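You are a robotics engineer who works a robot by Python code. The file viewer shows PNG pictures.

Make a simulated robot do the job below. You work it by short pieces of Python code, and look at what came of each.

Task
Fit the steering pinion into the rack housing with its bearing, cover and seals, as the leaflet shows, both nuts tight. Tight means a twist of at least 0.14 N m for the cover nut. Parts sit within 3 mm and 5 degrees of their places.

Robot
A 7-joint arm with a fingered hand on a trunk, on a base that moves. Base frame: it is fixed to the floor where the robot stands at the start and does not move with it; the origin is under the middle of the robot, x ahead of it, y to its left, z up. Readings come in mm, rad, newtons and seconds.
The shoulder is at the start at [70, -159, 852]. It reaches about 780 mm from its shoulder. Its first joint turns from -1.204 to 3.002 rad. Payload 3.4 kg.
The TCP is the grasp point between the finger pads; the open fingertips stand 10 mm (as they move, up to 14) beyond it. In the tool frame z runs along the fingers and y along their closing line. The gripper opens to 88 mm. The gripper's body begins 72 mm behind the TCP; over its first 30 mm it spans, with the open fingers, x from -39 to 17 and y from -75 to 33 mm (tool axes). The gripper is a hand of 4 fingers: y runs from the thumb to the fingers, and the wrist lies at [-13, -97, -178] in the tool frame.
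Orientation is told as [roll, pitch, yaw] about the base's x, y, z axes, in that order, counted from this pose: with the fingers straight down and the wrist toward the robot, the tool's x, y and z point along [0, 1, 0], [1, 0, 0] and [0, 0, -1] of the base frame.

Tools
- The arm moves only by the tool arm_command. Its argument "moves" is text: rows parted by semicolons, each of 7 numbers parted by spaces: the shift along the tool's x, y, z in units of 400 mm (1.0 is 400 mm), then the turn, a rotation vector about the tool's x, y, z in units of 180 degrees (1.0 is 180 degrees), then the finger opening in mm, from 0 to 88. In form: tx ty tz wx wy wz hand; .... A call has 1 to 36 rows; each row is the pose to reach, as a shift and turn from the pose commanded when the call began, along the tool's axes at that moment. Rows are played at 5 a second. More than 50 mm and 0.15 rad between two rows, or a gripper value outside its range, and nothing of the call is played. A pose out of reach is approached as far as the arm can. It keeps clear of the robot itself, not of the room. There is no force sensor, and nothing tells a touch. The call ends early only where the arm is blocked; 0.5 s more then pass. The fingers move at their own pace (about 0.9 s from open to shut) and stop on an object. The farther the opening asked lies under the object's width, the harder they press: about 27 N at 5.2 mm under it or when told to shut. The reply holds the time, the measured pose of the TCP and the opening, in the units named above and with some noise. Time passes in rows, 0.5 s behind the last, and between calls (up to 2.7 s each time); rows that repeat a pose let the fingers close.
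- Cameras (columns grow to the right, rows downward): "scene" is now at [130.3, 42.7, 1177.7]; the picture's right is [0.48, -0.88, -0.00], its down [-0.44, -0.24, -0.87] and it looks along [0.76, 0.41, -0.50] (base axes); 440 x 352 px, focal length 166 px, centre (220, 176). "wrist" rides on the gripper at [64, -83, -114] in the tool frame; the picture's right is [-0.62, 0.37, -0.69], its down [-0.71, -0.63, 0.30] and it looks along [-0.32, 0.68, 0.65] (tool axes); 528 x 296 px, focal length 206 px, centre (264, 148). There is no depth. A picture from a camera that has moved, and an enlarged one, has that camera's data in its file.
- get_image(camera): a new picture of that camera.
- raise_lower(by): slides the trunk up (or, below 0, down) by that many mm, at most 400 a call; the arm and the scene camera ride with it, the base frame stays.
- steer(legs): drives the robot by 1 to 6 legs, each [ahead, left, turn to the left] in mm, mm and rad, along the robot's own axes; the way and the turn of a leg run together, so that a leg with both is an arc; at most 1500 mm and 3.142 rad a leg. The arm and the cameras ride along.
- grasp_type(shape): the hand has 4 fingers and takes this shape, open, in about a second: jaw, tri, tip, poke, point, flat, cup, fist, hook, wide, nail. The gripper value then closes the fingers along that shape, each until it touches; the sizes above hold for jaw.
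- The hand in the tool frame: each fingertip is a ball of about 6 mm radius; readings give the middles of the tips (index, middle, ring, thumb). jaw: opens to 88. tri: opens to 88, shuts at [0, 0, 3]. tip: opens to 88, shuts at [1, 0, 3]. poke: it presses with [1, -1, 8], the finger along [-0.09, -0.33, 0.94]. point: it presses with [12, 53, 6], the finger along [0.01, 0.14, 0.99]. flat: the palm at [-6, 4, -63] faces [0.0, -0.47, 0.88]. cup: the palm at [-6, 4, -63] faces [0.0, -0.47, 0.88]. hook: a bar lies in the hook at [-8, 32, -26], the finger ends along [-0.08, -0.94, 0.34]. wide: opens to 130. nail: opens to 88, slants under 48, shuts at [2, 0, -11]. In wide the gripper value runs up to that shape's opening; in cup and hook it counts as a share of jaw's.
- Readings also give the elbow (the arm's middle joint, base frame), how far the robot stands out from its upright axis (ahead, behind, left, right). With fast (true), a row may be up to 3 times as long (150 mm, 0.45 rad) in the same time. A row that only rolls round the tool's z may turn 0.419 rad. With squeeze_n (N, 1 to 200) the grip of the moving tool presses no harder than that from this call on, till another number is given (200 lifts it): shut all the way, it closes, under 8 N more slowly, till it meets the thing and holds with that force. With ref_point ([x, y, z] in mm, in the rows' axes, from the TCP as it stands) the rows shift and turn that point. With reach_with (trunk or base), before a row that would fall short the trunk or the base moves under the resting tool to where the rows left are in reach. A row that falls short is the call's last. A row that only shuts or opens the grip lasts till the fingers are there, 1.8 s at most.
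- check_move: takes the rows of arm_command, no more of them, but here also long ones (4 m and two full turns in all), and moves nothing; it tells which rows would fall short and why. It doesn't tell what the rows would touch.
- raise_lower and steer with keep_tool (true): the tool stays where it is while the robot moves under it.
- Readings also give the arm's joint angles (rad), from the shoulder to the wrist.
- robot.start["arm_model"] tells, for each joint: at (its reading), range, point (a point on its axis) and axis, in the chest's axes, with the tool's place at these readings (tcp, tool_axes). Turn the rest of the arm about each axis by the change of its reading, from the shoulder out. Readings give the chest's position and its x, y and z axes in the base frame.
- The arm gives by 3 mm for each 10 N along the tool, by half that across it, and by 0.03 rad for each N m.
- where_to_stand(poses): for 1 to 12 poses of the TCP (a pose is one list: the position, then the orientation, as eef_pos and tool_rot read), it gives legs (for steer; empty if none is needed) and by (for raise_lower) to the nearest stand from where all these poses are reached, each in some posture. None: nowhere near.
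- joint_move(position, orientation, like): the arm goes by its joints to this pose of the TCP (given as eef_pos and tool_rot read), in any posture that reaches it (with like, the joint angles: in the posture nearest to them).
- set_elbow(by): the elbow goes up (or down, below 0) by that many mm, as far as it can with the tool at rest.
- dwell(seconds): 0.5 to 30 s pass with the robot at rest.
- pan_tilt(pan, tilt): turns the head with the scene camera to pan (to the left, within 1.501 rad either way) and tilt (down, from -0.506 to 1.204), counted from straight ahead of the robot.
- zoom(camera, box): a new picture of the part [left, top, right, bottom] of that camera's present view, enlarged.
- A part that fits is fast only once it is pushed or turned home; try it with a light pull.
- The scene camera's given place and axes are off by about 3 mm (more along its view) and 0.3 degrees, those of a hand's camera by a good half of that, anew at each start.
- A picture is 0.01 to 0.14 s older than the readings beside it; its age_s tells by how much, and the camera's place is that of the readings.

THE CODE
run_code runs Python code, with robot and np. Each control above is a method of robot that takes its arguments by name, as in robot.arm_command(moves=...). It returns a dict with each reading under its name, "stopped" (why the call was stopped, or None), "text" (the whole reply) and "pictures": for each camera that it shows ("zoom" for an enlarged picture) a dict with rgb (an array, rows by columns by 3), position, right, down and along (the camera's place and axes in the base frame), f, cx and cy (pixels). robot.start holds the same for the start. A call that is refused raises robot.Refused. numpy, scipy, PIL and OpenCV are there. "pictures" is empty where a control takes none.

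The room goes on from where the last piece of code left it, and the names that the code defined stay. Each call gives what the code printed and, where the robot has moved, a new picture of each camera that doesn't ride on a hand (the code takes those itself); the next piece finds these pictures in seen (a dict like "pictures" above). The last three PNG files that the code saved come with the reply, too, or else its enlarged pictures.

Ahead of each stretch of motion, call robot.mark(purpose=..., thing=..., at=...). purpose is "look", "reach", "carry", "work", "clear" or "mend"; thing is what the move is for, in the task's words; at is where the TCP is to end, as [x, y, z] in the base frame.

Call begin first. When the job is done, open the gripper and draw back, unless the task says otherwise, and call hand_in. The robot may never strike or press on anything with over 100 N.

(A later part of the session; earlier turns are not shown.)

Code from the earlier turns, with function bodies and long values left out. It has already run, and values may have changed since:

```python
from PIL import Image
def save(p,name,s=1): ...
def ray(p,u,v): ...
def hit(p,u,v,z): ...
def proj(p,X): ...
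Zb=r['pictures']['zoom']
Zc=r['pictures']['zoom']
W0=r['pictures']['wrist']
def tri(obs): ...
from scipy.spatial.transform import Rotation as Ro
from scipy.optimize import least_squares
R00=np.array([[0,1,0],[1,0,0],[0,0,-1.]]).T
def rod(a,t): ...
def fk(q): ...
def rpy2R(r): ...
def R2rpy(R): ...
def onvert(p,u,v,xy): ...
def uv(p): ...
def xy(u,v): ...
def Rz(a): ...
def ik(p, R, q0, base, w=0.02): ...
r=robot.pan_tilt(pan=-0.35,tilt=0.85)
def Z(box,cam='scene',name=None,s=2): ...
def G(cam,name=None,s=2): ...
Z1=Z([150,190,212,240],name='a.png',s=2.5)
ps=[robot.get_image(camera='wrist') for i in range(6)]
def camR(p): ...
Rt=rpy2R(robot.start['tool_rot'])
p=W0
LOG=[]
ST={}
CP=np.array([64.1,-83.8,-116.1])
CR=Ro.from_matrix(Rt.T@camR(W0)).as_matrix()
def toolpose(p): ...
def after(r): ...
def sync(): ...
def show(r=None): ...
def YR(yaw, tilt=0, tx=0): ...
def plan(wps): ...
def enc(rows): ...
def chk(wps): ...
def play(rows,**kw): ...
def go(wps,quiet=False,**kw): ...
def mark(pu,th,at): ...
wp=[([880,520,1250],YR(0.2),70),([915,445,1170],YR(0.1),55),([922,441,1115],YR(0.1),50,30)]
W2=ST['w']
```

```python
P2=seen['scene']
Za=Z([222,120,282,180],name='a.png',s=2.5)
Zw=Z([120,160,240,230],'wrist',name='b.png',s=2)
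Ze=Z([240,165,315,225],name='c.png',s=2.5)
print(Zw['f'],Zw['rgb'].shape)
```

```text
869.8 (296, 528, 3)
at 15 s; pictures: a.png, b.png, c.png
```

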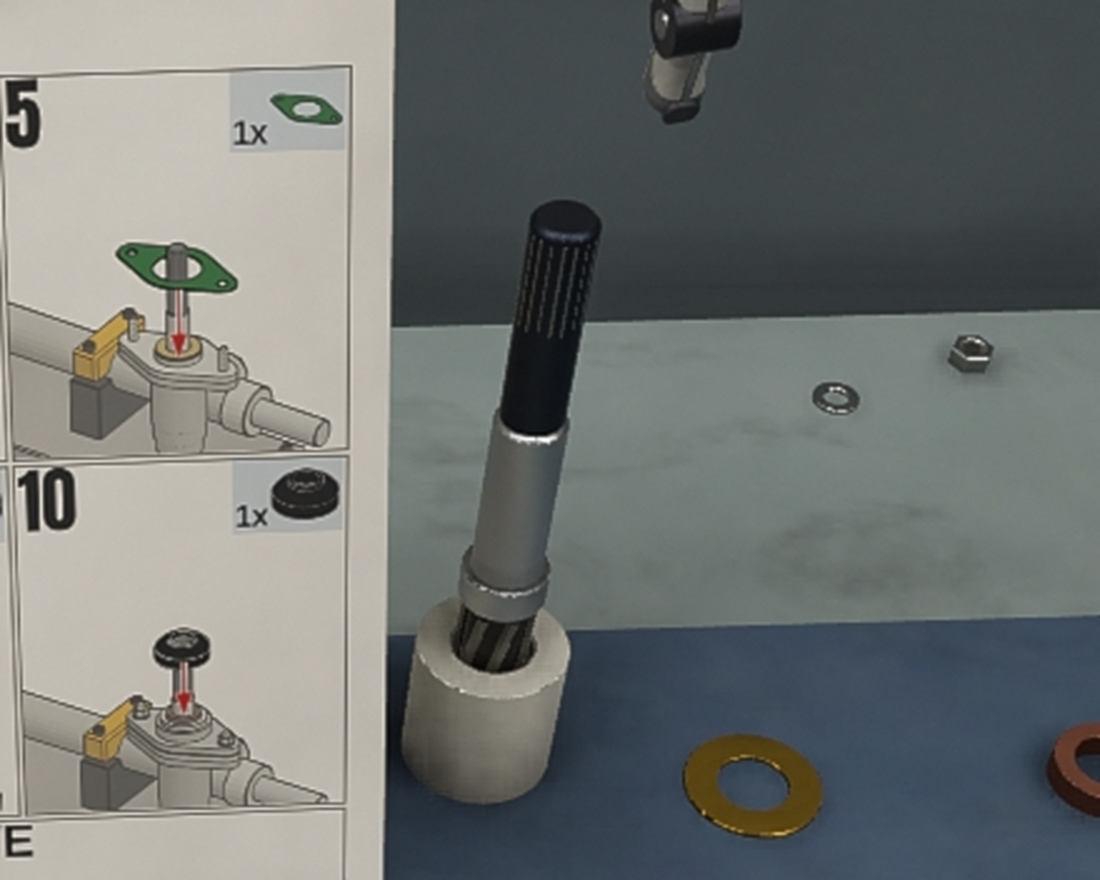

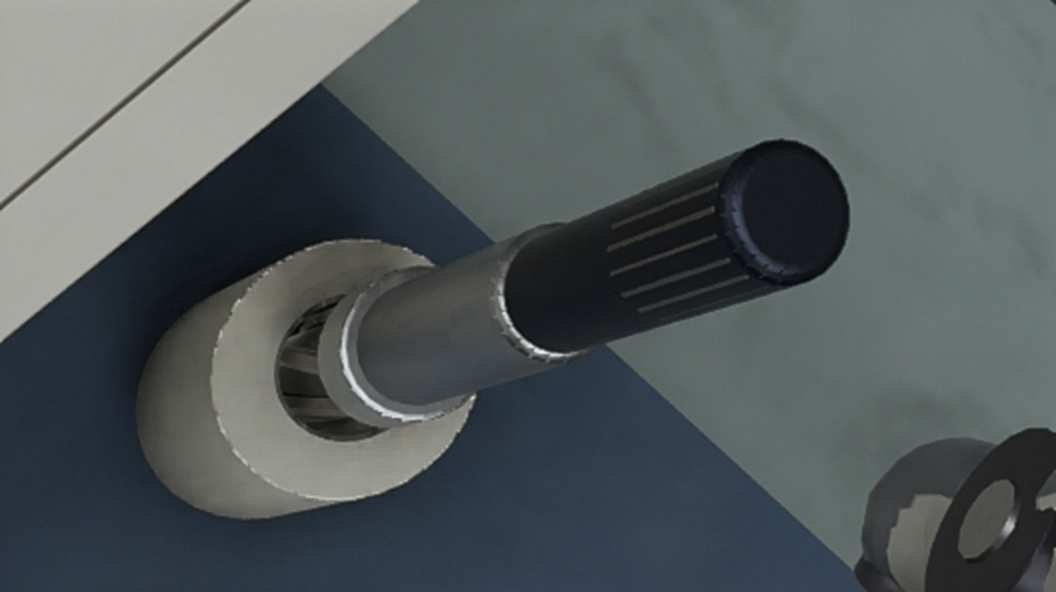

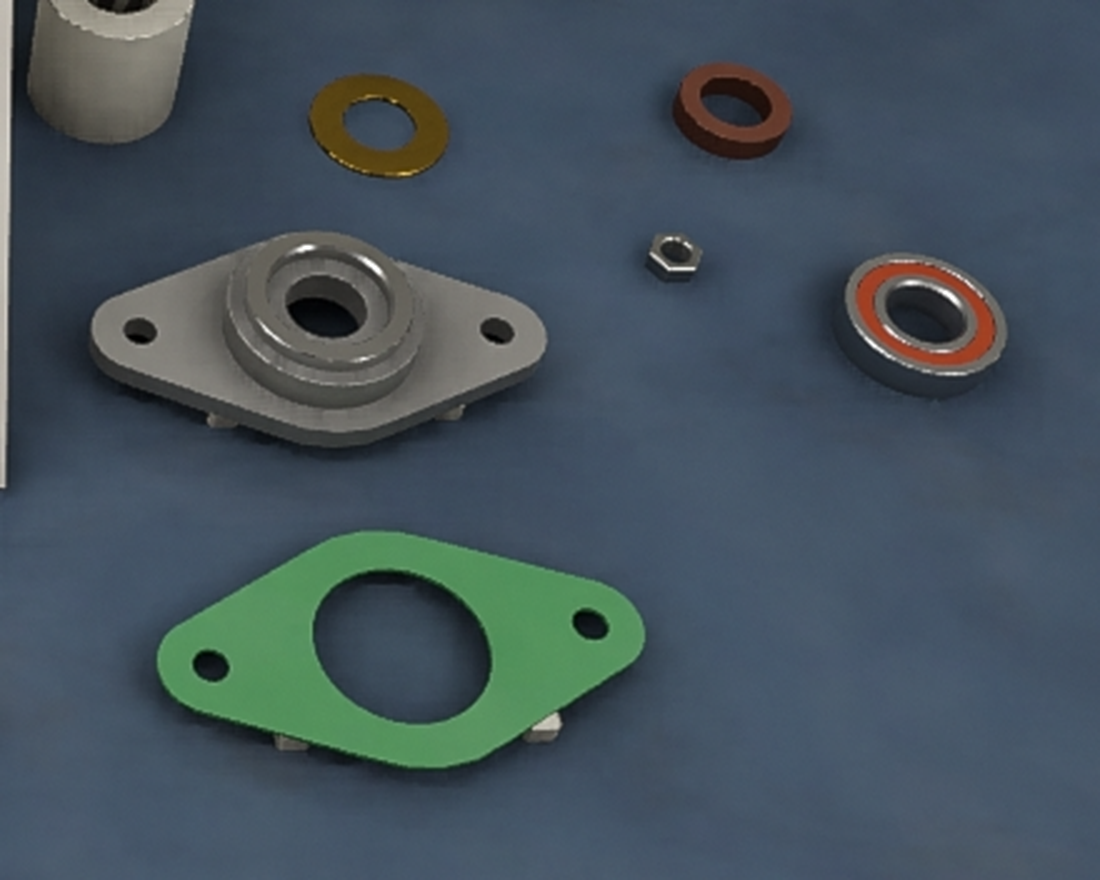

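```python
Zw2=Z([150,222,270,296],'wrist',name='a.png',s=2)
Zw3=Z([205,135,315,215],'wrist',name='b.png',s=2)
Zw4=Z([55,235,165,296],'wrist',name='c.png',s=2)
Zf=Z([268,135,345,205])
Zg=Z([265,215,345,265])
Zt=Z([150,190,212,240])
```

```text
at 15 s; pictures: a.png, b.png, c.png
```

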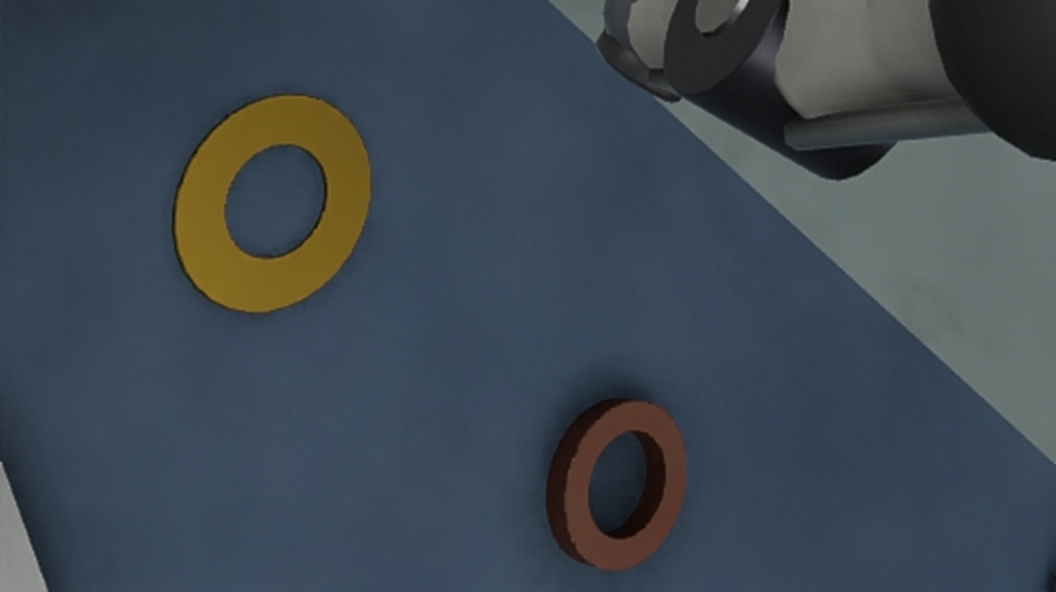

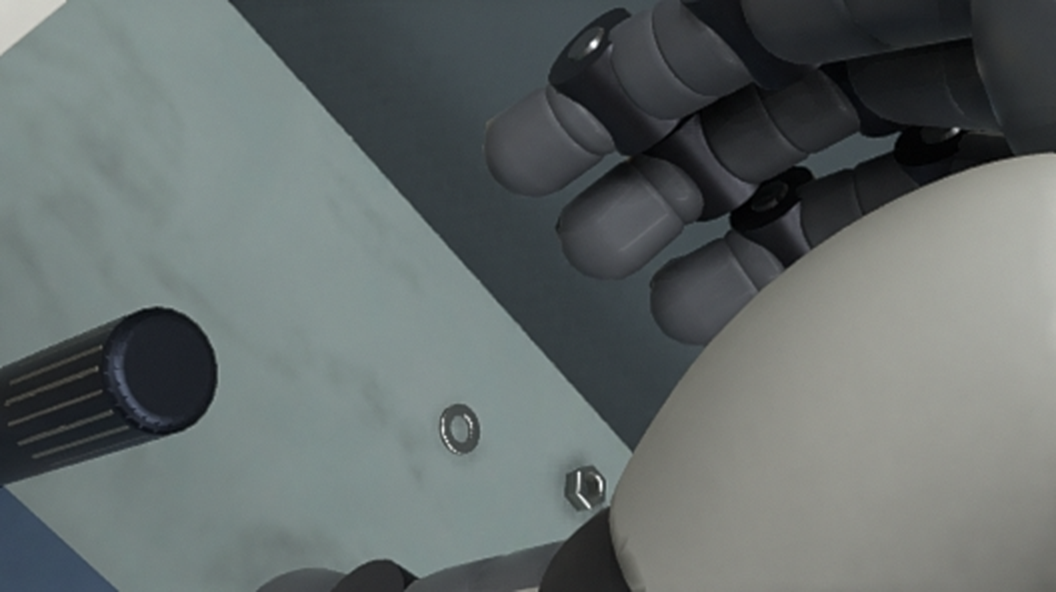

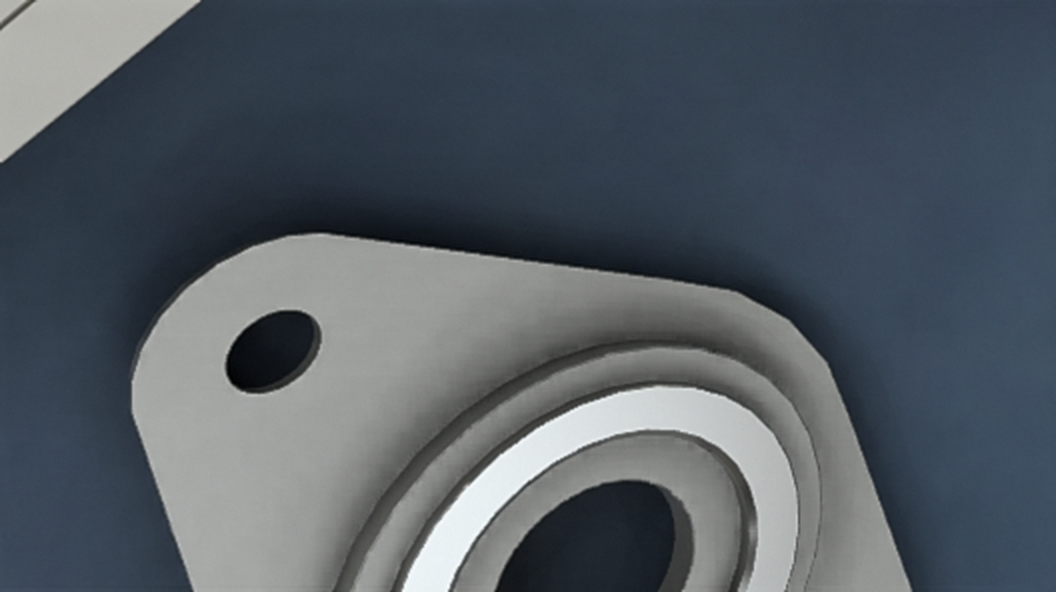

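```python
save(Zf,'a.png',2.5);save(Zg,'b.png',2.5)
Zh=Z([235,75,305,135],name='c.png',s=2.5)
```

```text
at 15 s; pictures: a.png, b.png, c.png
```

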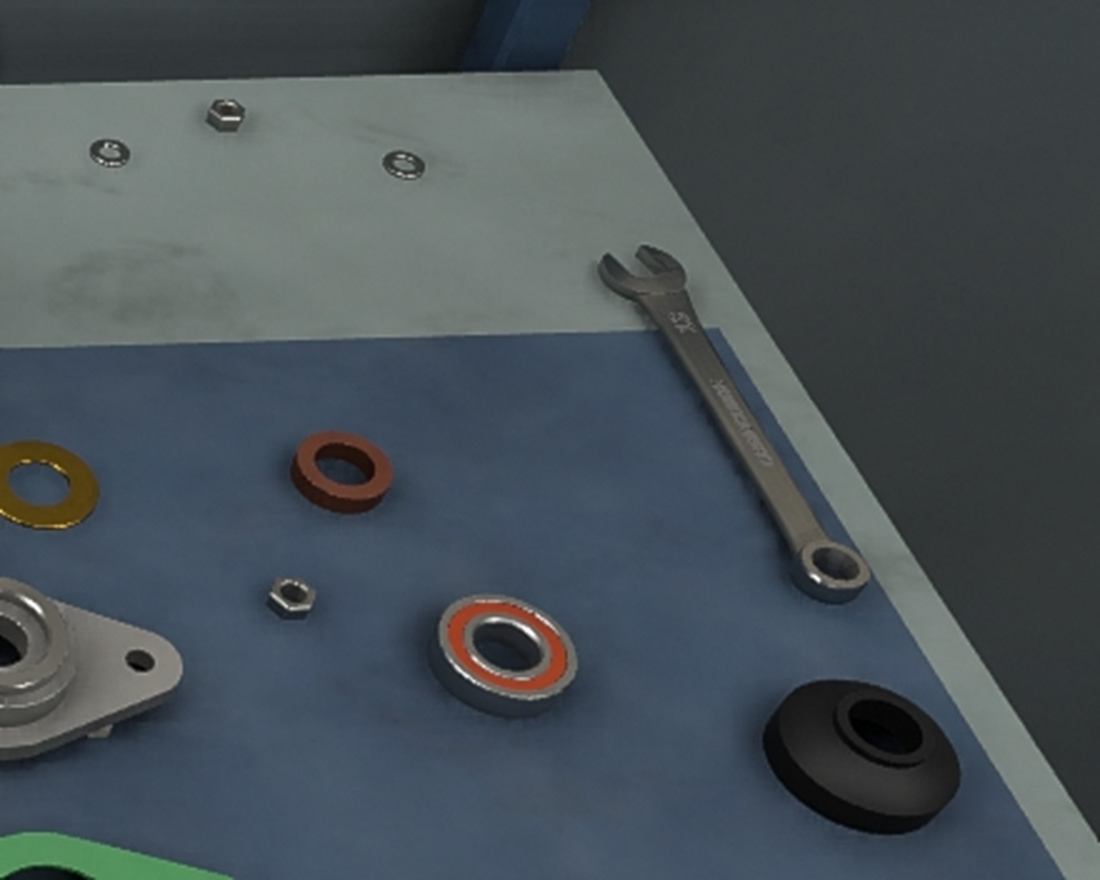

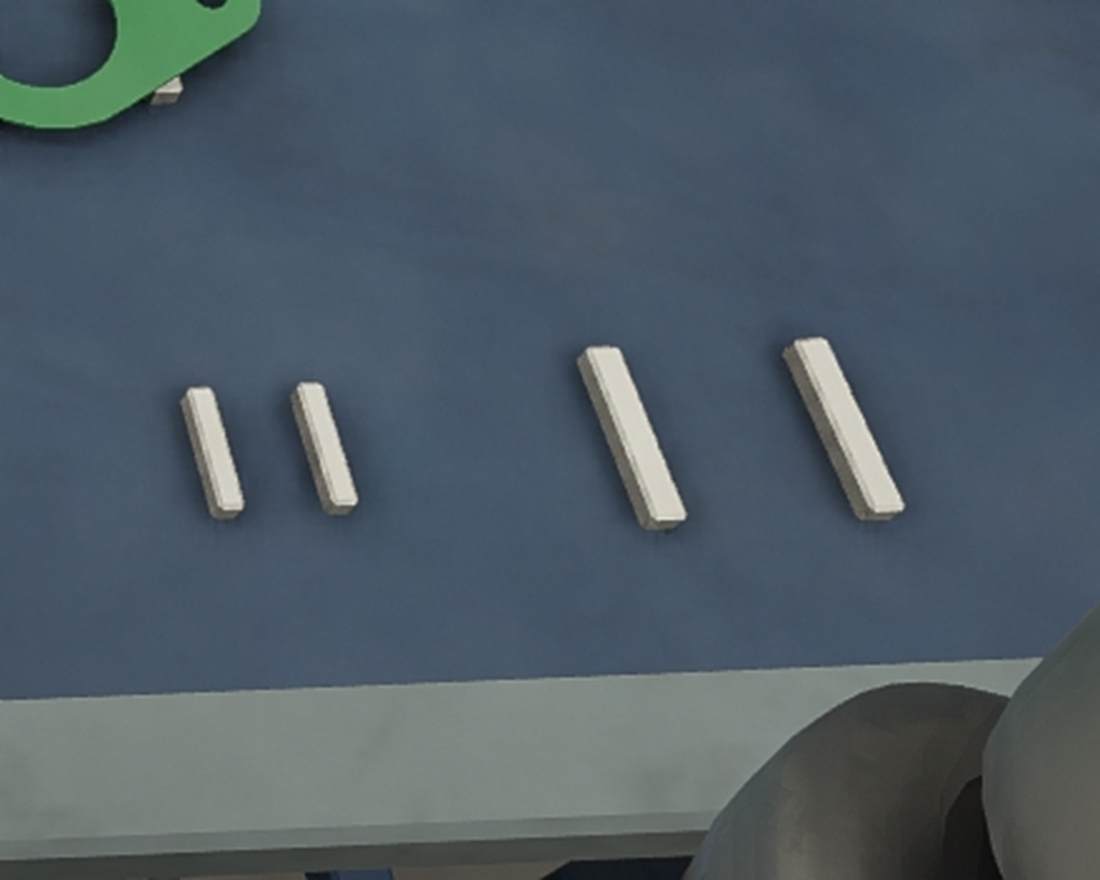

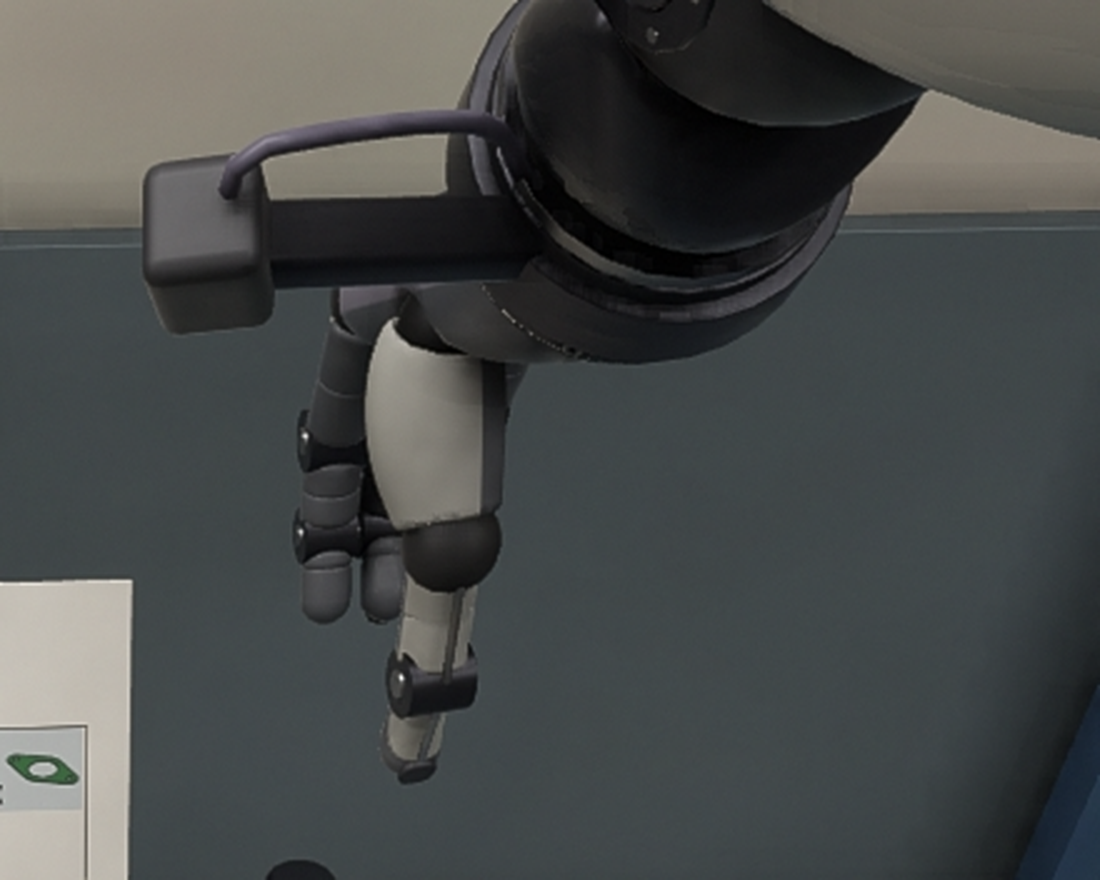

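```python
OBS=[]
def ob(p,cam,s,sig=1.0,**k):
    for n,(u,v) in k.items(): OBS.append((n,{kk:vv for kk,vv in p.items() if kk!='rgb'},cam,u/s,v/s,sig))
ob(Za,'s',2.5,0.7,ptop=(565,222),w1=(836,397),nut2=(971,347),shim=(753,784),holder=(492,645))
ob(Zw,'w',2,1,ptop=(787,210),holder=(343,369))
ob(Zw2,'w',2,0.7,shim=(275,202),seal=(627,485))
ob(Zw3,'w',2,0.7,w1=(460,429),nut2=(592,487))
ob(Zw4,'w',2,0.7,covL=(273,351))
ob(Ze,'s',2.5,0.7,shim=(380,124),seal=(734,102),nut1=(675,249),bearing=(926,311),covL=(140,331),covR=(497,330),boss=(325,289),gasL=(210,665),gasR=(590,623))
ob(Zf,'s',2.5,0.7,w1=(110,152),nut2=(226,109),w2=(404,164),seal=(343,464),nut1=(292,592),bearing=(507,646),boot=(885,722),cBR=(598,70),spring=(834,565))
ob(Zb,'s',2,1,ptop=(297,74),w1=(538,300),nut2=(606,295),shim=(386,358),seal=(528,370),bearing=(536,412),nut1=(458,392),covL=(229,359),covR=(357,381),gasL=(165,419),gasR=(311,440),w2=(681,324),boot=(688,452),cBR=(828,321),boss=(291,349),spring=(743,431),b1=(439,570),b2=(345,550),holder=(295,280))
ob(Zg,'s',2.5,1,b1=(846,422),b2=(635,429))
ob(W0,'w',2,0.7,cBR=(533,78),bearing=(343,37),b1=(152,118),b2=(76,55),w2=(476,32))
ob(Zc,'s',2,1,sL=(433,204),sR=(578,221),bore=(509,253))
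ob(Z1,'s',2.5,0.7,sL=(174,349),sR=(821,326),bore=(526,415))
CAL={'s':np.zeros(6),'w':np.zeros(6)}
def cor(p,cam=None,cal=None):
    cam=cam or ('w' if p['rgb'].shape[1]==528 else 's')
    c=(cal or CAL)[cam];R=Ro.from_matrix(camR(p)).as_matrix();R2=R@Ro.from_rotvec(c[3:]).as_matrix()
    q=dict(p);q['position']=p['position']+R@c[:3];q['right'],q['down'],q['along']=R2.T;return q
LM={}
def BA(verbose=True,extra=None):
    names=sorted({o[0] for o in OBS if sum(1 for x in OBS if x[0]==o[0])>1})
    for n in names:
        if n not in LM: LM[n]=tri([(o[1],o[3],o[4]) for o in OBS if o[0]==n])[0]
    x0=np.r_[CAL['s'],CAL['w'],np.concatenate([LM[n] for n in names])]
    O=[o for o in OBS if o[0] in names]
    def f(x):
        cal={'s':x[:6],'w':x[6:12]};L={n:x[12+3*i:15+3*i] for i,n in enumerate(names)};res=[]
        for n,p,cam,u,v,sg in O: res+=list((proj(cor(p,cam,cal),L[n])-[u,v])/sg)
        res+=list(x[:6]/[2.5,2.5,4,.004,.004,.004])+list(x[6:12]/[1.5,1.5,2.3,.0025,.0025,.0025])
        if extra: res+=list(extra(cal,L))
        return np.array(res)
    s=least_squares(f,x0,x_scale=np.r_[[1,1,1,.002,.002,.002]*2,np.ones(3*len(names))],loss='soft_l1',f_scale=2)
    x=s.x;CAL['s'],CAL['w']=x[:6],x[6:12]
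    for i,n in enumerate(names): LM[n]=x[12+3*i:15+3*i]
    sd=np.sqrt(np.diag(np.linalg.inv(s.jac.T@s.jac)))
    print('cal',x[:12].round(4),'\nsd',sd[:12].round(4))
    rr=s.fun[:2*len(O)].reshape(-1,2);print('rms',rr.std().round(2),[(o[0],o[2],e.round(1)) for o,e in zip(O,rr) if np.abs(e).max()>2])
    if verbose:
        for i,n in enumerate(names): print(n,LM[n].round(1),sd[12+3*i:15+3*i].round(1))
BA()
tips=ST['m']+(ST['mR']@np.array(ST['r']['fingertips']).T).T
print(proj(cor(Zw3),tips)*2,proj(cor(Zh),tips)*2.5)
```

```text
cal [-2.115e-01  4.891e-01  6.473e-01 -7.000e-04 -2.000e-04  3.800e-03
  6.240e-02 -1.517e-01 -6.869e-01 -1.500e-03  1.400e-03  8.000e-04] 
sd [1.5043e+00 1.5407e+00 2.0935e+00 2.1000e-03 1.9000e-03 1.6000e-03
 1.3303e+00 1.0905e+00 1.2094e+00 1.7000e-03 2.1000e-03 1.5000e-03]
rms 0.32 []
b1 [638.9 216.3 868.3] [1.3 1.5 1.6]
b2 [635.8 265.6 868. ] [1.3 1.5 1.5]
bearing [846.  229.9 872.1] [1.3 1.5 1.8]
boot [811.6 130.9 881.5] [1.4 1.6 1.9]
bore [649.1 666.8 990.5] [1.4 1.3 2.2]
boss [835.5 397.3 889.9] [1.5 1.4 2.2]
cBR [1165.4   92.1  858.9] [2.2 1.8 2.3]
covL [833.1 444.2 873.7] [0.9 1.3 1.8]
covR [834.2 348.7 875.6] [1.5 1.5 2.1]
gasL [734.  435.4 869.3] [1.4 1.4 2.1]
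gasR [748.4 340.1 869.1] [1.3 1.5 2. ]
holder [934.3 445.7 904. ] [1.  1.3 2. ]
nut1 [870.8 290.3 866.5] [1.5 1.5 2.1]
nut2 [1126.2  257.8  865.8] [1.7 1.6 2.3]
ptop [ 936.1  445.  1047.4] [1.2 1.2 2. ]
sL [ 648.2  716.2 1009.9] [1.5 1.4 2.3]
sR [ 654.5  619.4 1010.4] [1.4 1.3 2.1]
seal [927.3 260.1 867.6] [0.9 1.5 1.9]
shim [922.2 363.8 860.3] [0.9 1.4 1.9]
spring [884.  111.3 869.6] [1.5 1.7 2. ]
w1 [1104.6  307.5  859.9] [1.6 1.5 2.4]
w2 [1099.9  190.9  859.8] [2.  1.6 2.2]
[[519.42716264 157.84200865]
 [598.93982888 229.25581885]
 [687.47017996 303.9124065 ]
 [290.33179677 648.53737405]] [[325.80281966 607.96608321]
 [383.11743771 599.43260067]
 [446.01373801 585.23591329]
 [406.84757022 749.98963876]]
at 15 s; pictures: none, as the robot has not moved
```

```python
ZT=859.3
R=YR(0.1); d=ST['p']-ST['m']; print(d)
g=np.array([935.7,445.1,1025])+2*R[:,0]+d*[1,1,0]
mark('reach','steering pinion',g)
go([(g+[0,0,50],R,45,25),(g+[0,0,15],R,45,20),(g,R,45,10),(g,R,0)])
Zw=Z([170,130,330,260],'wrist',name='a.png')
Zs=Z([225,110,285,170],name='b.png',s=2.5)
```

```text
[-0.92829299  1.49327927  0.65204348]
t 18.4 stop None eef [934.8, 451.8, 1025.4] [0.004, 0.002, 0.102] cam-derived [ 935.1  452.6 1023.1] [0.0019 0.0028 0.103 ] 
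 cmd [ 934.6  448.6 1025. ] [0.  0.  0.1] w 3.7 [[5.7, 4.6, 2.9], [-8.8, 6.1, 2.4], [-22.6, 1.6, -0.1], [1.0, 1.0, -1.9]] 
 q [2.761, 0.45, -0.045, 1.693, -0.853, -0.468, 0.595] elbow [585.9, 337.0, 1325.2] chest z 1102.1
at 18 s; pictures: scene, a.png, b.png
```

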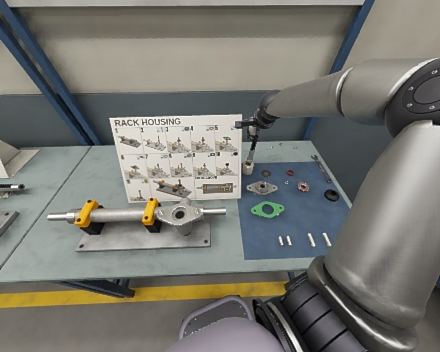

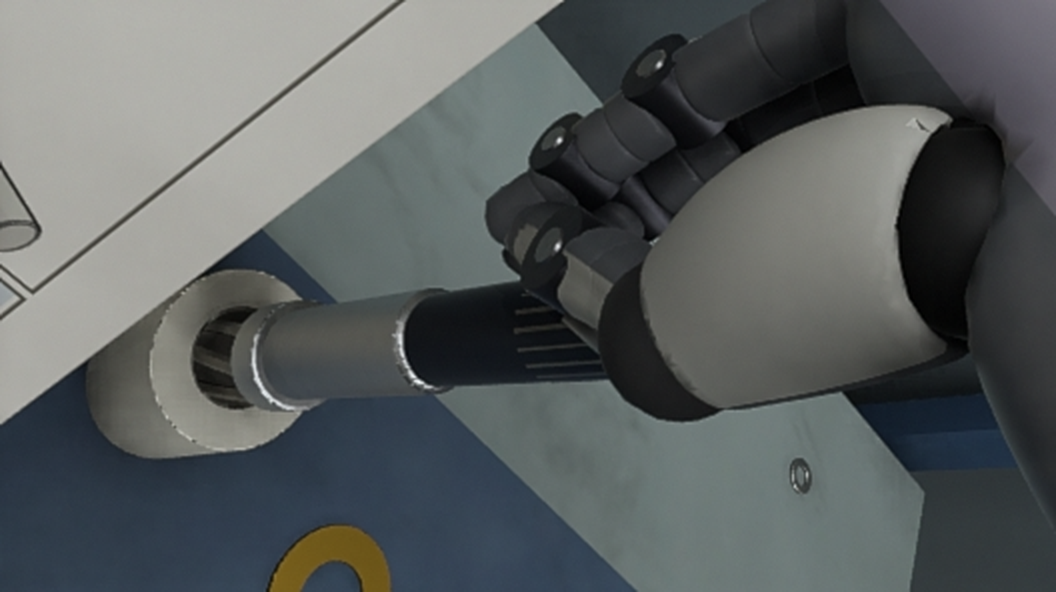

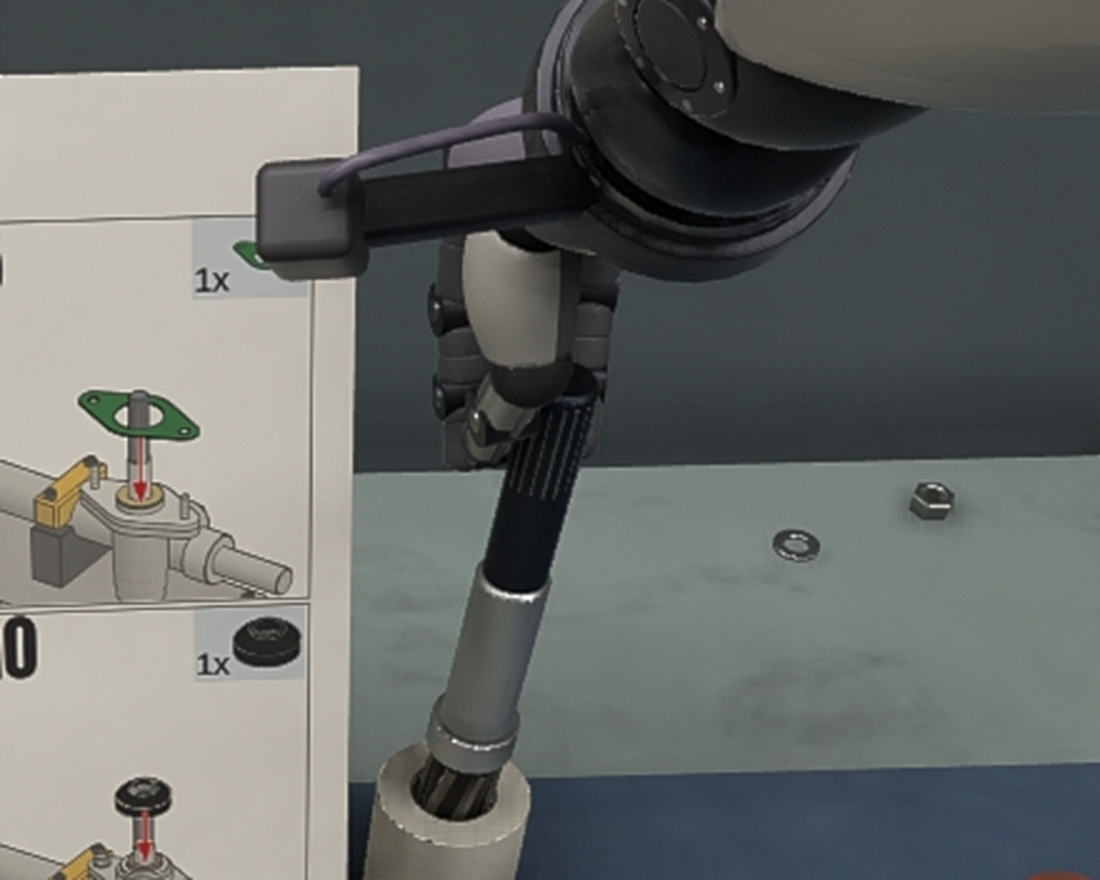

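```python
print(tri([(cor(Zs),462/2.5,780/2.5),(cor(Zw),235/2,358/2)]))
Zs2=Z([230,135,275,180],name='a.png',s=2.5)
Zs3=Z([240,118,275,148],name='b.png',s=2.5)
print('journal top',tri([(cor(Zs),516/2.5,580/2.5),(cor(Zw),430/2,340/2)]))
print('collar top',tri([(cor(Zs),474/2.5,722/2.5),(cor(Zw),290/2,355/2)]))
print('before: journal top',tri([(cor(Za),533/2.5,421/2.5),(cor(dict(W2,**{k:Zw2[k] for k in ['position']})),0,0)])[0]*0, onvert(cor(Za),533/2.5,421/2.5,[935.5,445.3]),onvert(cor(Za),506/2.5,570/2.5,[935,445.3]))
for l in LOG: print((l[1].T@(l[2]-l[0])).round(1))
```

```text
(array([932.41402981, 446.37773171, 910.7493201 ]), [2.46, 2.46])
journal top (array([933.927288  , 439.86541108, 982.86432533]), [1.06, 1.06])
collar top (array([932.97641322, 444.47537467, 933.07175814]), [1.07, 1.07])
before: journal top [0. 0. 0.] [935.39398253 444.78064078 985.83671236] [934.97596793 445.1819091  933.0204129 ]
[  63.9  -84.4 -116.3]
[  63.3  -83.5 -113.5]
[  65.1  -83.4 -113.8]
at 18 s; pictures: a.png, b.png
```

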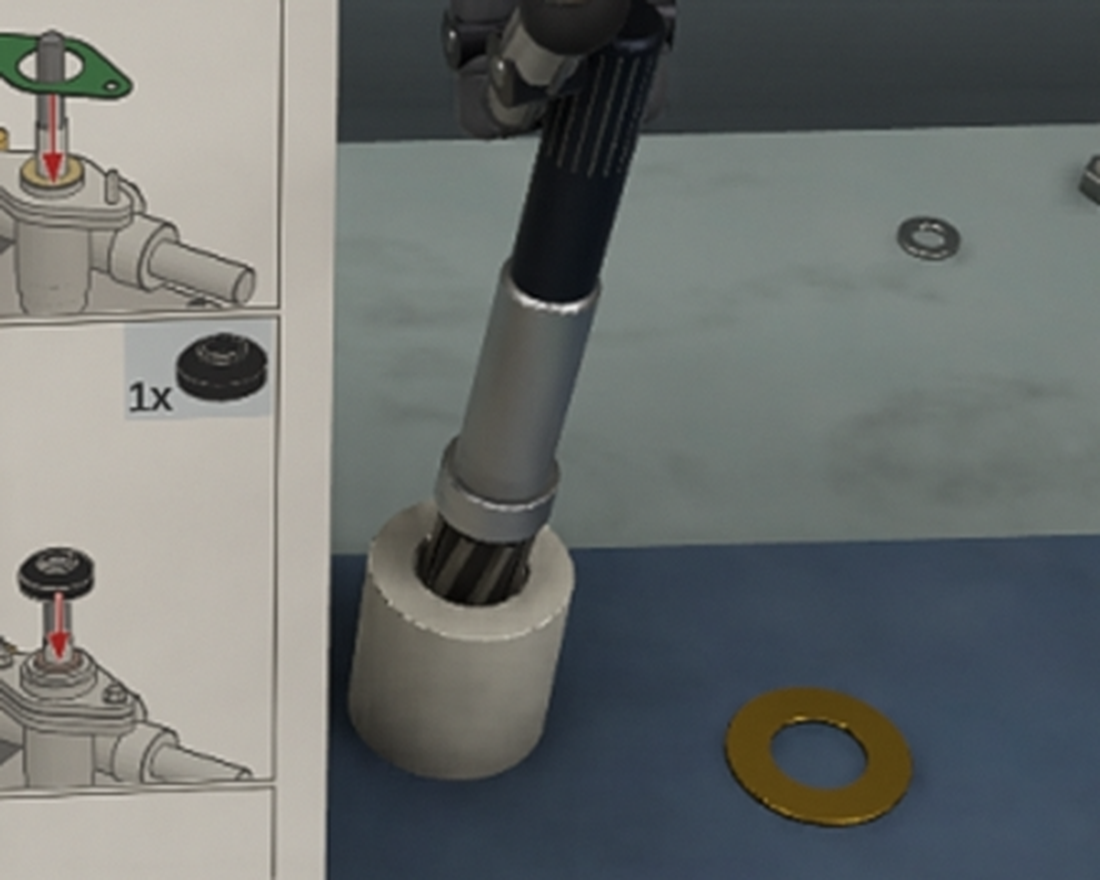

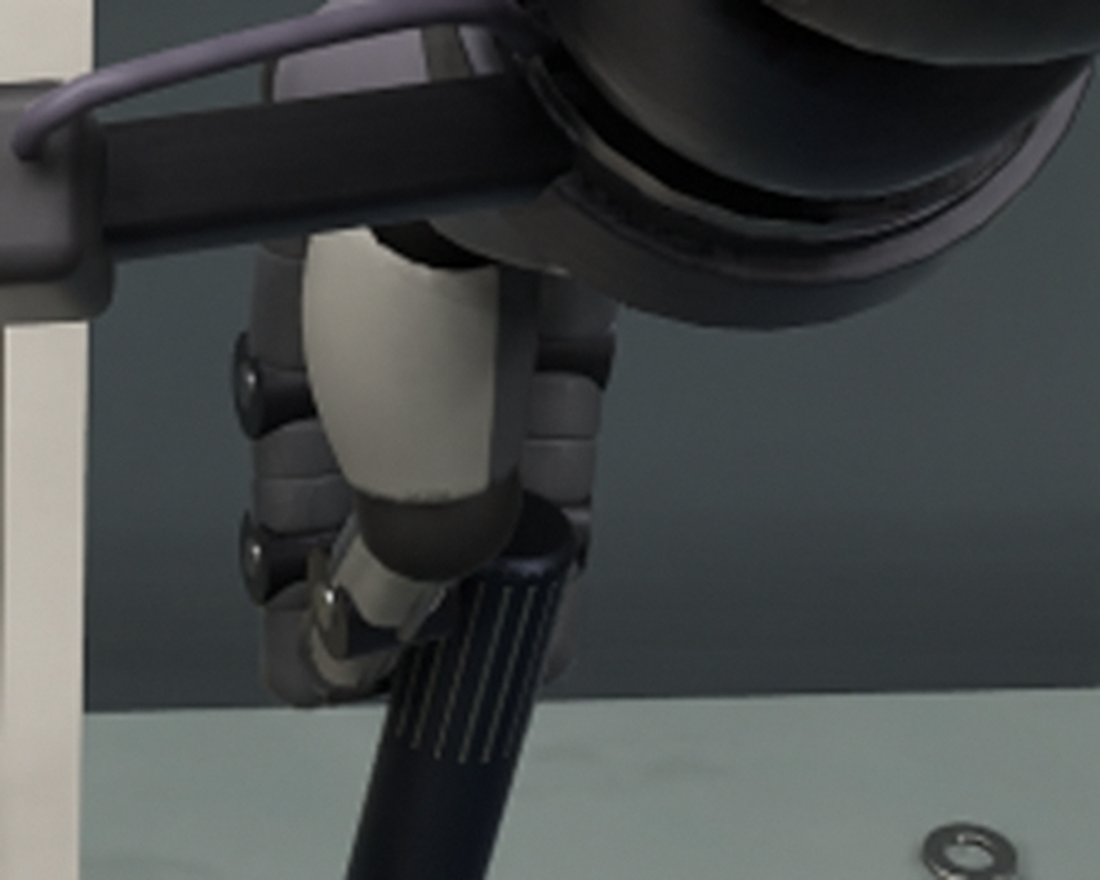

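```python
mark('mend','steering pinion',ST['p'])
r=robot.grasp_type(shape='tri');after(r);ST['o']=r['gripper_width'];show(r)
Zw=Z([170,130,330,260],'wrist',name='a.png')
Zs=Z([225,115,280,170],name='b.png',s=2.5)
```

```text
t 19.3 stop None eef [933.7, 448.6, 1026.2] [0.002, 0.004, 0.099] cam-derived [ 931.9  449.1 1023.3] [0.0005 0.0044 0.0993] 
 cmd [ 934.6  448.6 1025. ] [0.  0.  0.1] w 82.8 [[8.3, 45.8, 4.5], [-7.3, 47.4, 5.7], [-20.4, -6.8, -43.6], [0.6, -45.0, 2.6]] 
 q [2.765, 0.45, -0.049, 1.695, -0.853, -0.469, 0.595] elbow [583.4, 336.3, 1323.7] chest z 1102.6
at 19 s; pictures: scene, a.png, b.png
```

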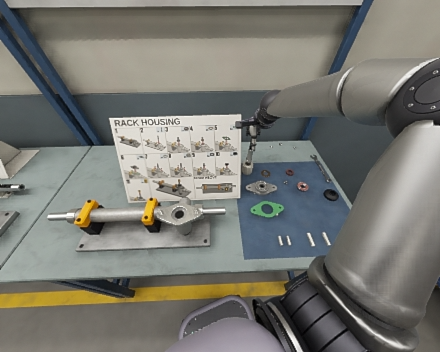

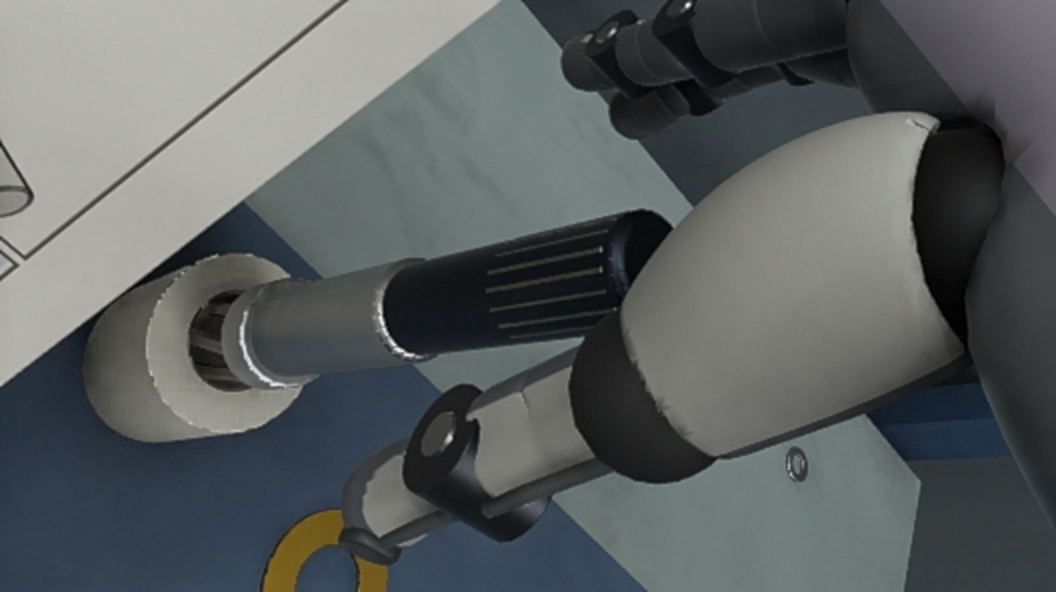

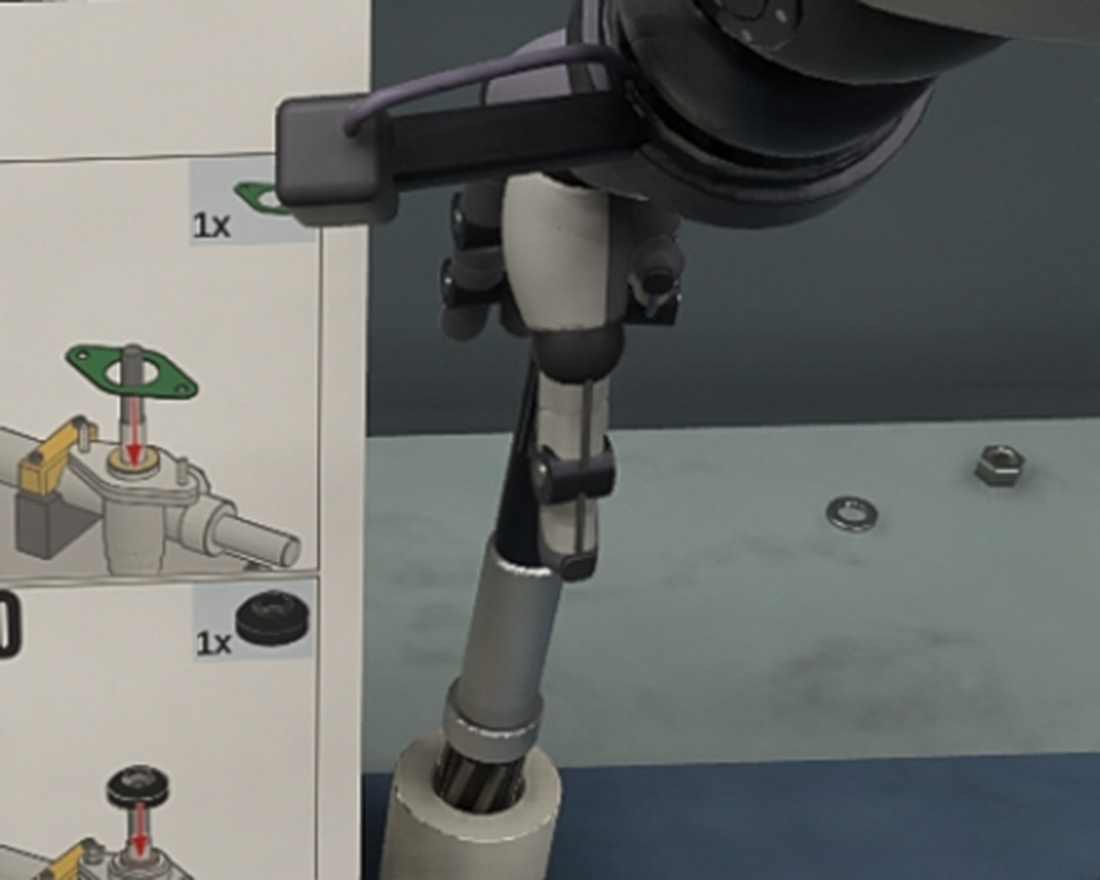

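```python
import cv2
from scipy.ndimage import map_coordinates, gaussian_filter
def basis(n):
    n=np.array(n,float);n/=np.linalg.norm(n);a=np.array([1.,0,0])-n*n[0];a/=np.linalg.norm(a);return a,np.cross(n,a),n
def circ(c,r,n=(0,0,1),th=None):
    th=np.linspace(0,2*np.pi,73) if th is None else th
    a,b,_=basis(n);return np.array(c,float)+r*(np.outer(np.cos(th),a)+np.outer(np.sin(th),b))
def overlay(p,curves=(),pts=(),name='a.png',s=2,gain=1.0,crop=None):
    im=np.clip(np.array(Image.fromarray(p['rgb']).resize((int(p['rgb'].shape[1]*s),int(p['rgb'].shape[0]*s)),Image.LANCZOS)).astype(float),0,255)
    im=np.ascontiguousarray((255*(im/255)**(1/gain)).astype(np.uint8))
    q=cor(p);cols=[(0,255,0),(255,0,255),(0,255,255),(255,80,0),(255,255,0)]
    for i,C in enumerate(curves):
        for x in (proj(q,C)*s-0.5): cv2.circle(im,(int(round(x[0]*16)),int(round(x[1]*16))),14,cols[i%5],-1,cv2.LINE_AA,4)
    for X in pts:
        x=proj(q,X)*s-0.5;cv2.drawMarker(im,(int(round(x[0])),int(round(x[1]))),(255,0,0),cv2.MARKER_CROSS,12,1)
    if crop: im=im[crop[1]:crop[3],crop[0]:crop[2]]
    if name: Image.fromarray(im).save(name)
    return im
def edges(p,xy,nrm,k,sg=0.8):
    im=gaussian_filter(np.sqrt(p['rgb'].astype(float)+5),(sg,sg,0));t=np.arange(-k,k+.01,0.25)
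    X=xy[:,None,:]+t[None,:,None]*nrm[:,None,:]-0.5
    v=np.stack([map_coordinates(im[...,c],[X[...,1],X[...,0]],order=1,mode='nearest') for c in range(3)],-1)
    g=np.linalg.norm(v[:,4:]-v[:,:-4],axis=-1);tt=t[2:-2]
    gw=g*np.exp(-0.5*(tt/k)**2)
    i=gw.argmax(1);H,Wd=im.shape[:2]
    ok=(xy[:,0]>1)&(xy[:,0]<Wd-1)&(xy[:,1]>1)&(xy[:,1]<H-1)
    return tt[i],g[np.arange(len(i)),i]*ok
def fitmodel(model,x0,pics,ks=(6,4,2.5,2),prior=None,gmin=0.15):
    # model(x,j,cam) -> list of (N,3) polylines for picture j
    x=np.array(x0,float);Q=[cor(p) for p in pics];xp=x.copy()
    for k in ks:
        T=[]
        for j,q in enumerate(Q):
            for C in model(x,j,q):
                xy=proj(q,C);tg=np.gradient(xy,axis=0);tg/=np.linalg.norm(tg,axis=1)[:,None]+1e-9;n=tg[:,::-1]*[1,-1]
                d,g=edges(q,xy,n,k);T.append((xy+n*d[:,None],n,(g>gmin)*np.sqrt(np.minimum(g,1))))
        def f(x):
            out=[];i=0
            for j,q in enumerate(Q):
                for C in model(x,j,q):
                    t,n,w=T[i];i+=1;out.append(((proj(q,C)-t)*n).sum(1)*w)
            if prior is not None: out.append((x-xp)/np.array(prior))
            return np.concatenate(out)
        s=least_squares(f,x,loss='cauchy',f_scale=0.4);x=s.x
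    return x,float(np.median(np.abs(s.fun)))
def sil(q,a,b,r,n=25):
    # two silhouette lines of a cylinder from a to b
    a=np.array(a,float);b=np.array(b,float);d=(b-a)/np.linalg.norm(b-a);v=q['position']-a;v-=d*(v@d);D=np.linalg.norm(v);v/=D;w=np.cross(d,v)
    cs=r/D;sn=np.sqrt(1-cs*cs);t=np.linspace(0,1,n)[:,None]
    return [a+(b-a)*t+r*(cs*v+sg*sn*w) for sg in (1,-1)]
def arc(q,c,r,n=(0,0,1),a0=-80,a1=80,N=30):
    # arc facing the camera (0 deg = toward it)
    a,b,_=basis(n);v=q['position']-np.array(c);t0=np.arctan2(v@b,v@a)
    return circ(c,r,n,t0+np.radians(np.linspace(a0,a1,N)))
def pin_model(x,j,q):
    A=lambda z:np.array([x[0]+x[2]*(z-1022),x[1]+x[3]*(z-1022),z]);n=[x[2],x[3],1]
    L=sil(q,A(940),A(980),x[5])
    if j==0: L+=sil(q,A(992),A(1030),x[4])+[arc(q,A(x[6]),x[4],n),arc(q,A(x[7]),x[5],n)]
    return L
x,e=fitmodel(pin_model,[935.5,445,0,0,8.5,10,985,933],[Zw,Zs],ks=(10,6,4,2.5,2),prior=[10,10,.05,.05,2,2,1,1]);print(x.round(3),e)
overlay(Zw,pin_model(x,0,cor(Zw)),name='a.png',gain=1.5);overlay(Zs,pin_model(x,1,cor(Zs)),[ST['m']+ST['mR']@t for t in ST['r']['fingertips']],name='b.png',s=2.5,gain=1.5)
print(ST['mR'].T@(np.array([x[0],x[1],1022])-ST['m']))
w=G('wrist');print(toolpose(w)[0],toolpose(Zw)[0])
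```

```text
[ 9.31045e+02  4.42647e+02 -3.40000e-02 -2.20000e-02  8.76400e+00
  1.00430e+01  9.85091e+02  9.28332e+02] 0.23529882276459824
[-6.36443724 -1.51361819  1.30352866]
[ 931.92625893  449.12990056 1023.30020264] [ 931.92625893  449.12990056 1023.30020264]
at 19 s; pictures: a.png, b.png
```

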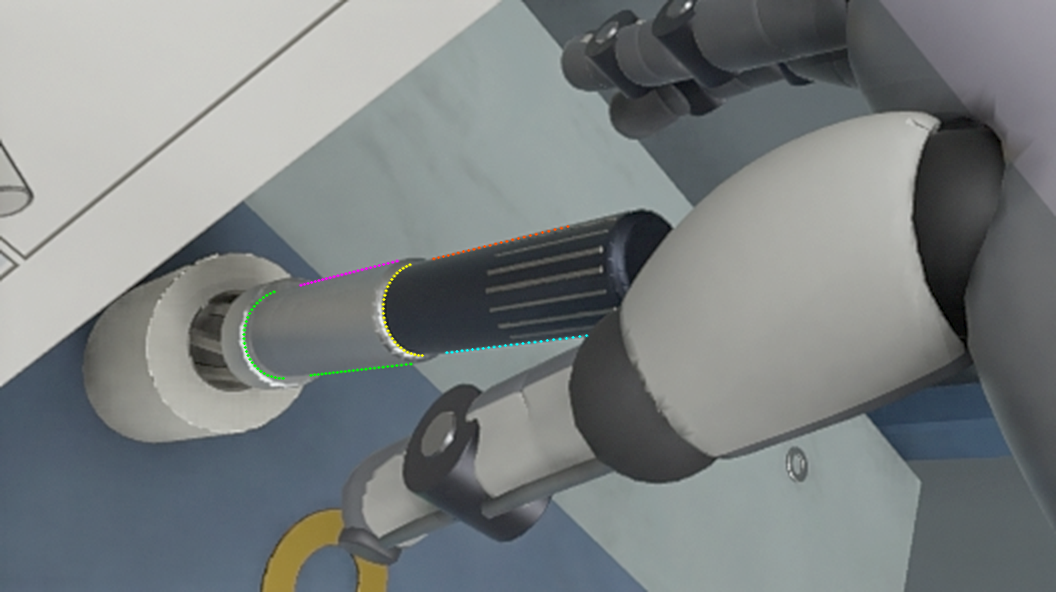

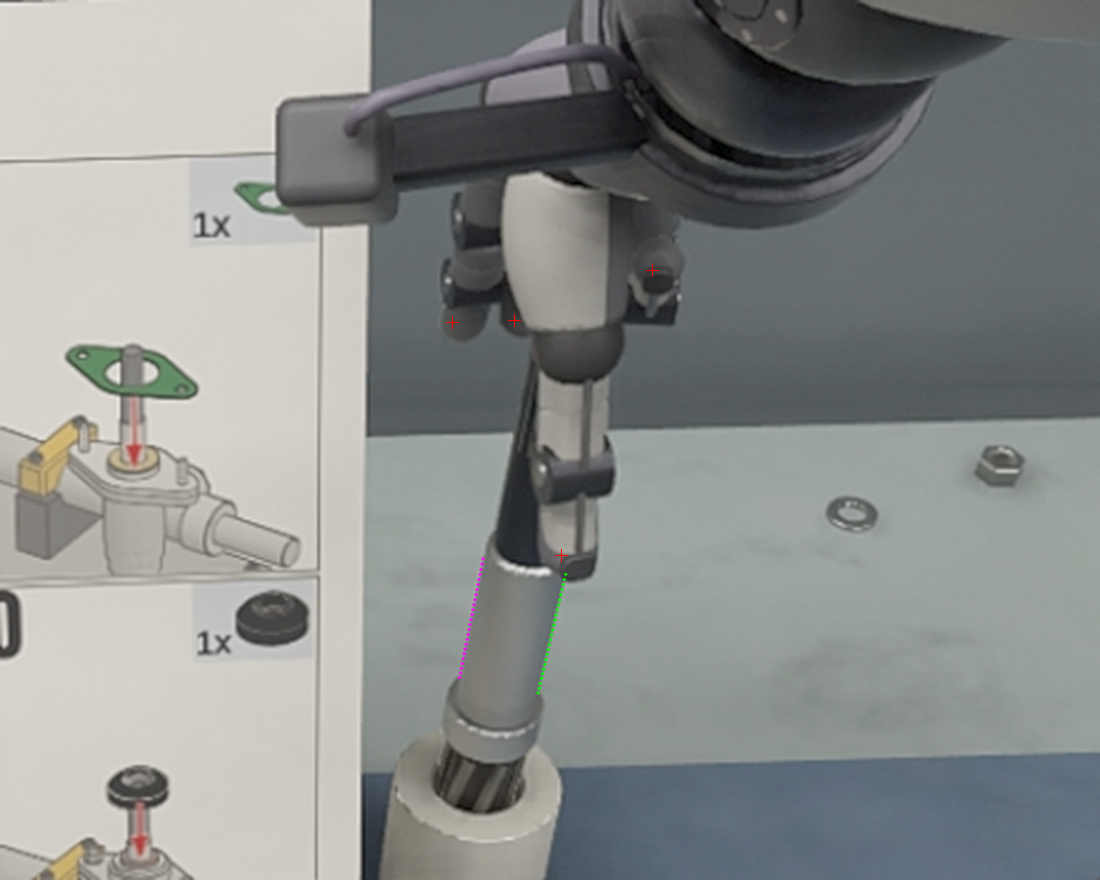

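```python
print(proj(cor(Zw),LM['w1'])*2,(797,464),proj(cor(Zw),LM['holder'])*2)
print(proj(cor(Zs),LM['w1'])*2.5,(852,513),proj(cor(Zs),LM['nut2'])*2.5,(1000,459))
print(Zs['position'],Zs['along'],Za['position'],Za['along'],Zs2['position'])
def ring_fit(p,c,r,free=(0,1),a0=-180,a1=180,n=(0,0,1),ks=(6,4,2.5,2),name=None):
    full=np.array([*c,r],float)
    def m(x,j,q):
        y=full.copy();y[list(free)]=x;return [arc(q,y[:3],y[3],n,a0,a1,60)]
    x,e=fitmodel(m,full[list(free)],[p],ks);y=full.copy();y[list(free)]=x
    if name: overlay(p,m(x,0,cor(p)),name=name,gain=1.4)
    return y.round(2),round(e,2)
Zw0=Z([150,150,260,230],'wrist')
print(ring_fit(Zw0,LM['holder'],21,(0,1,3),-110,110,name='a.png',ks=(10,6,3,2)))
print(ring_fit(Zw2,LM['shim'],20,(0,1,3)),ring_fit(Zw2,LM['shim'],10.3,(0,1,3)))
Zw1=Z([170,240,260,296],'wrist')
print(ring_fit(Zw1,LM['shim'],10.3,(0,1,3),name='b.png',ks=(10,6,3,2)))
print(ring_fit(Za,LM['holder'],21,(0,1,3),-110,110,name='c.png'))
```

```text
[667.45023624 282.72436064] (797, 464) [237.38937223 342.31281802]
[851.74179833 513.25681592] (852, 513) [999.97171756 458.26792966] (1000, 459)
[ 430.5  547.4 1399.7] [ 0.6594  0.0212 -0.7515] [ 430.6  547.6 1399.6] [ 0.6594  0.0215 -0.7515] [ 432.6  549.1 1399.5]
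(array([934.62, 446.22, 904.  ,  21.93]), 0.24)
(array([922.66, 363.66, 860.28,  20.18]), 0.02) (array([922.68, 363.69, 860.28,  10.68]), 0.02)
(array([921.53, 364.82, 860.28,  10.65]), 0.21)
(array([935.02, 445.29, 904.  ,  22.14]), 0.24)
at 19 s; pictures: a.png, b.png, c.png
```

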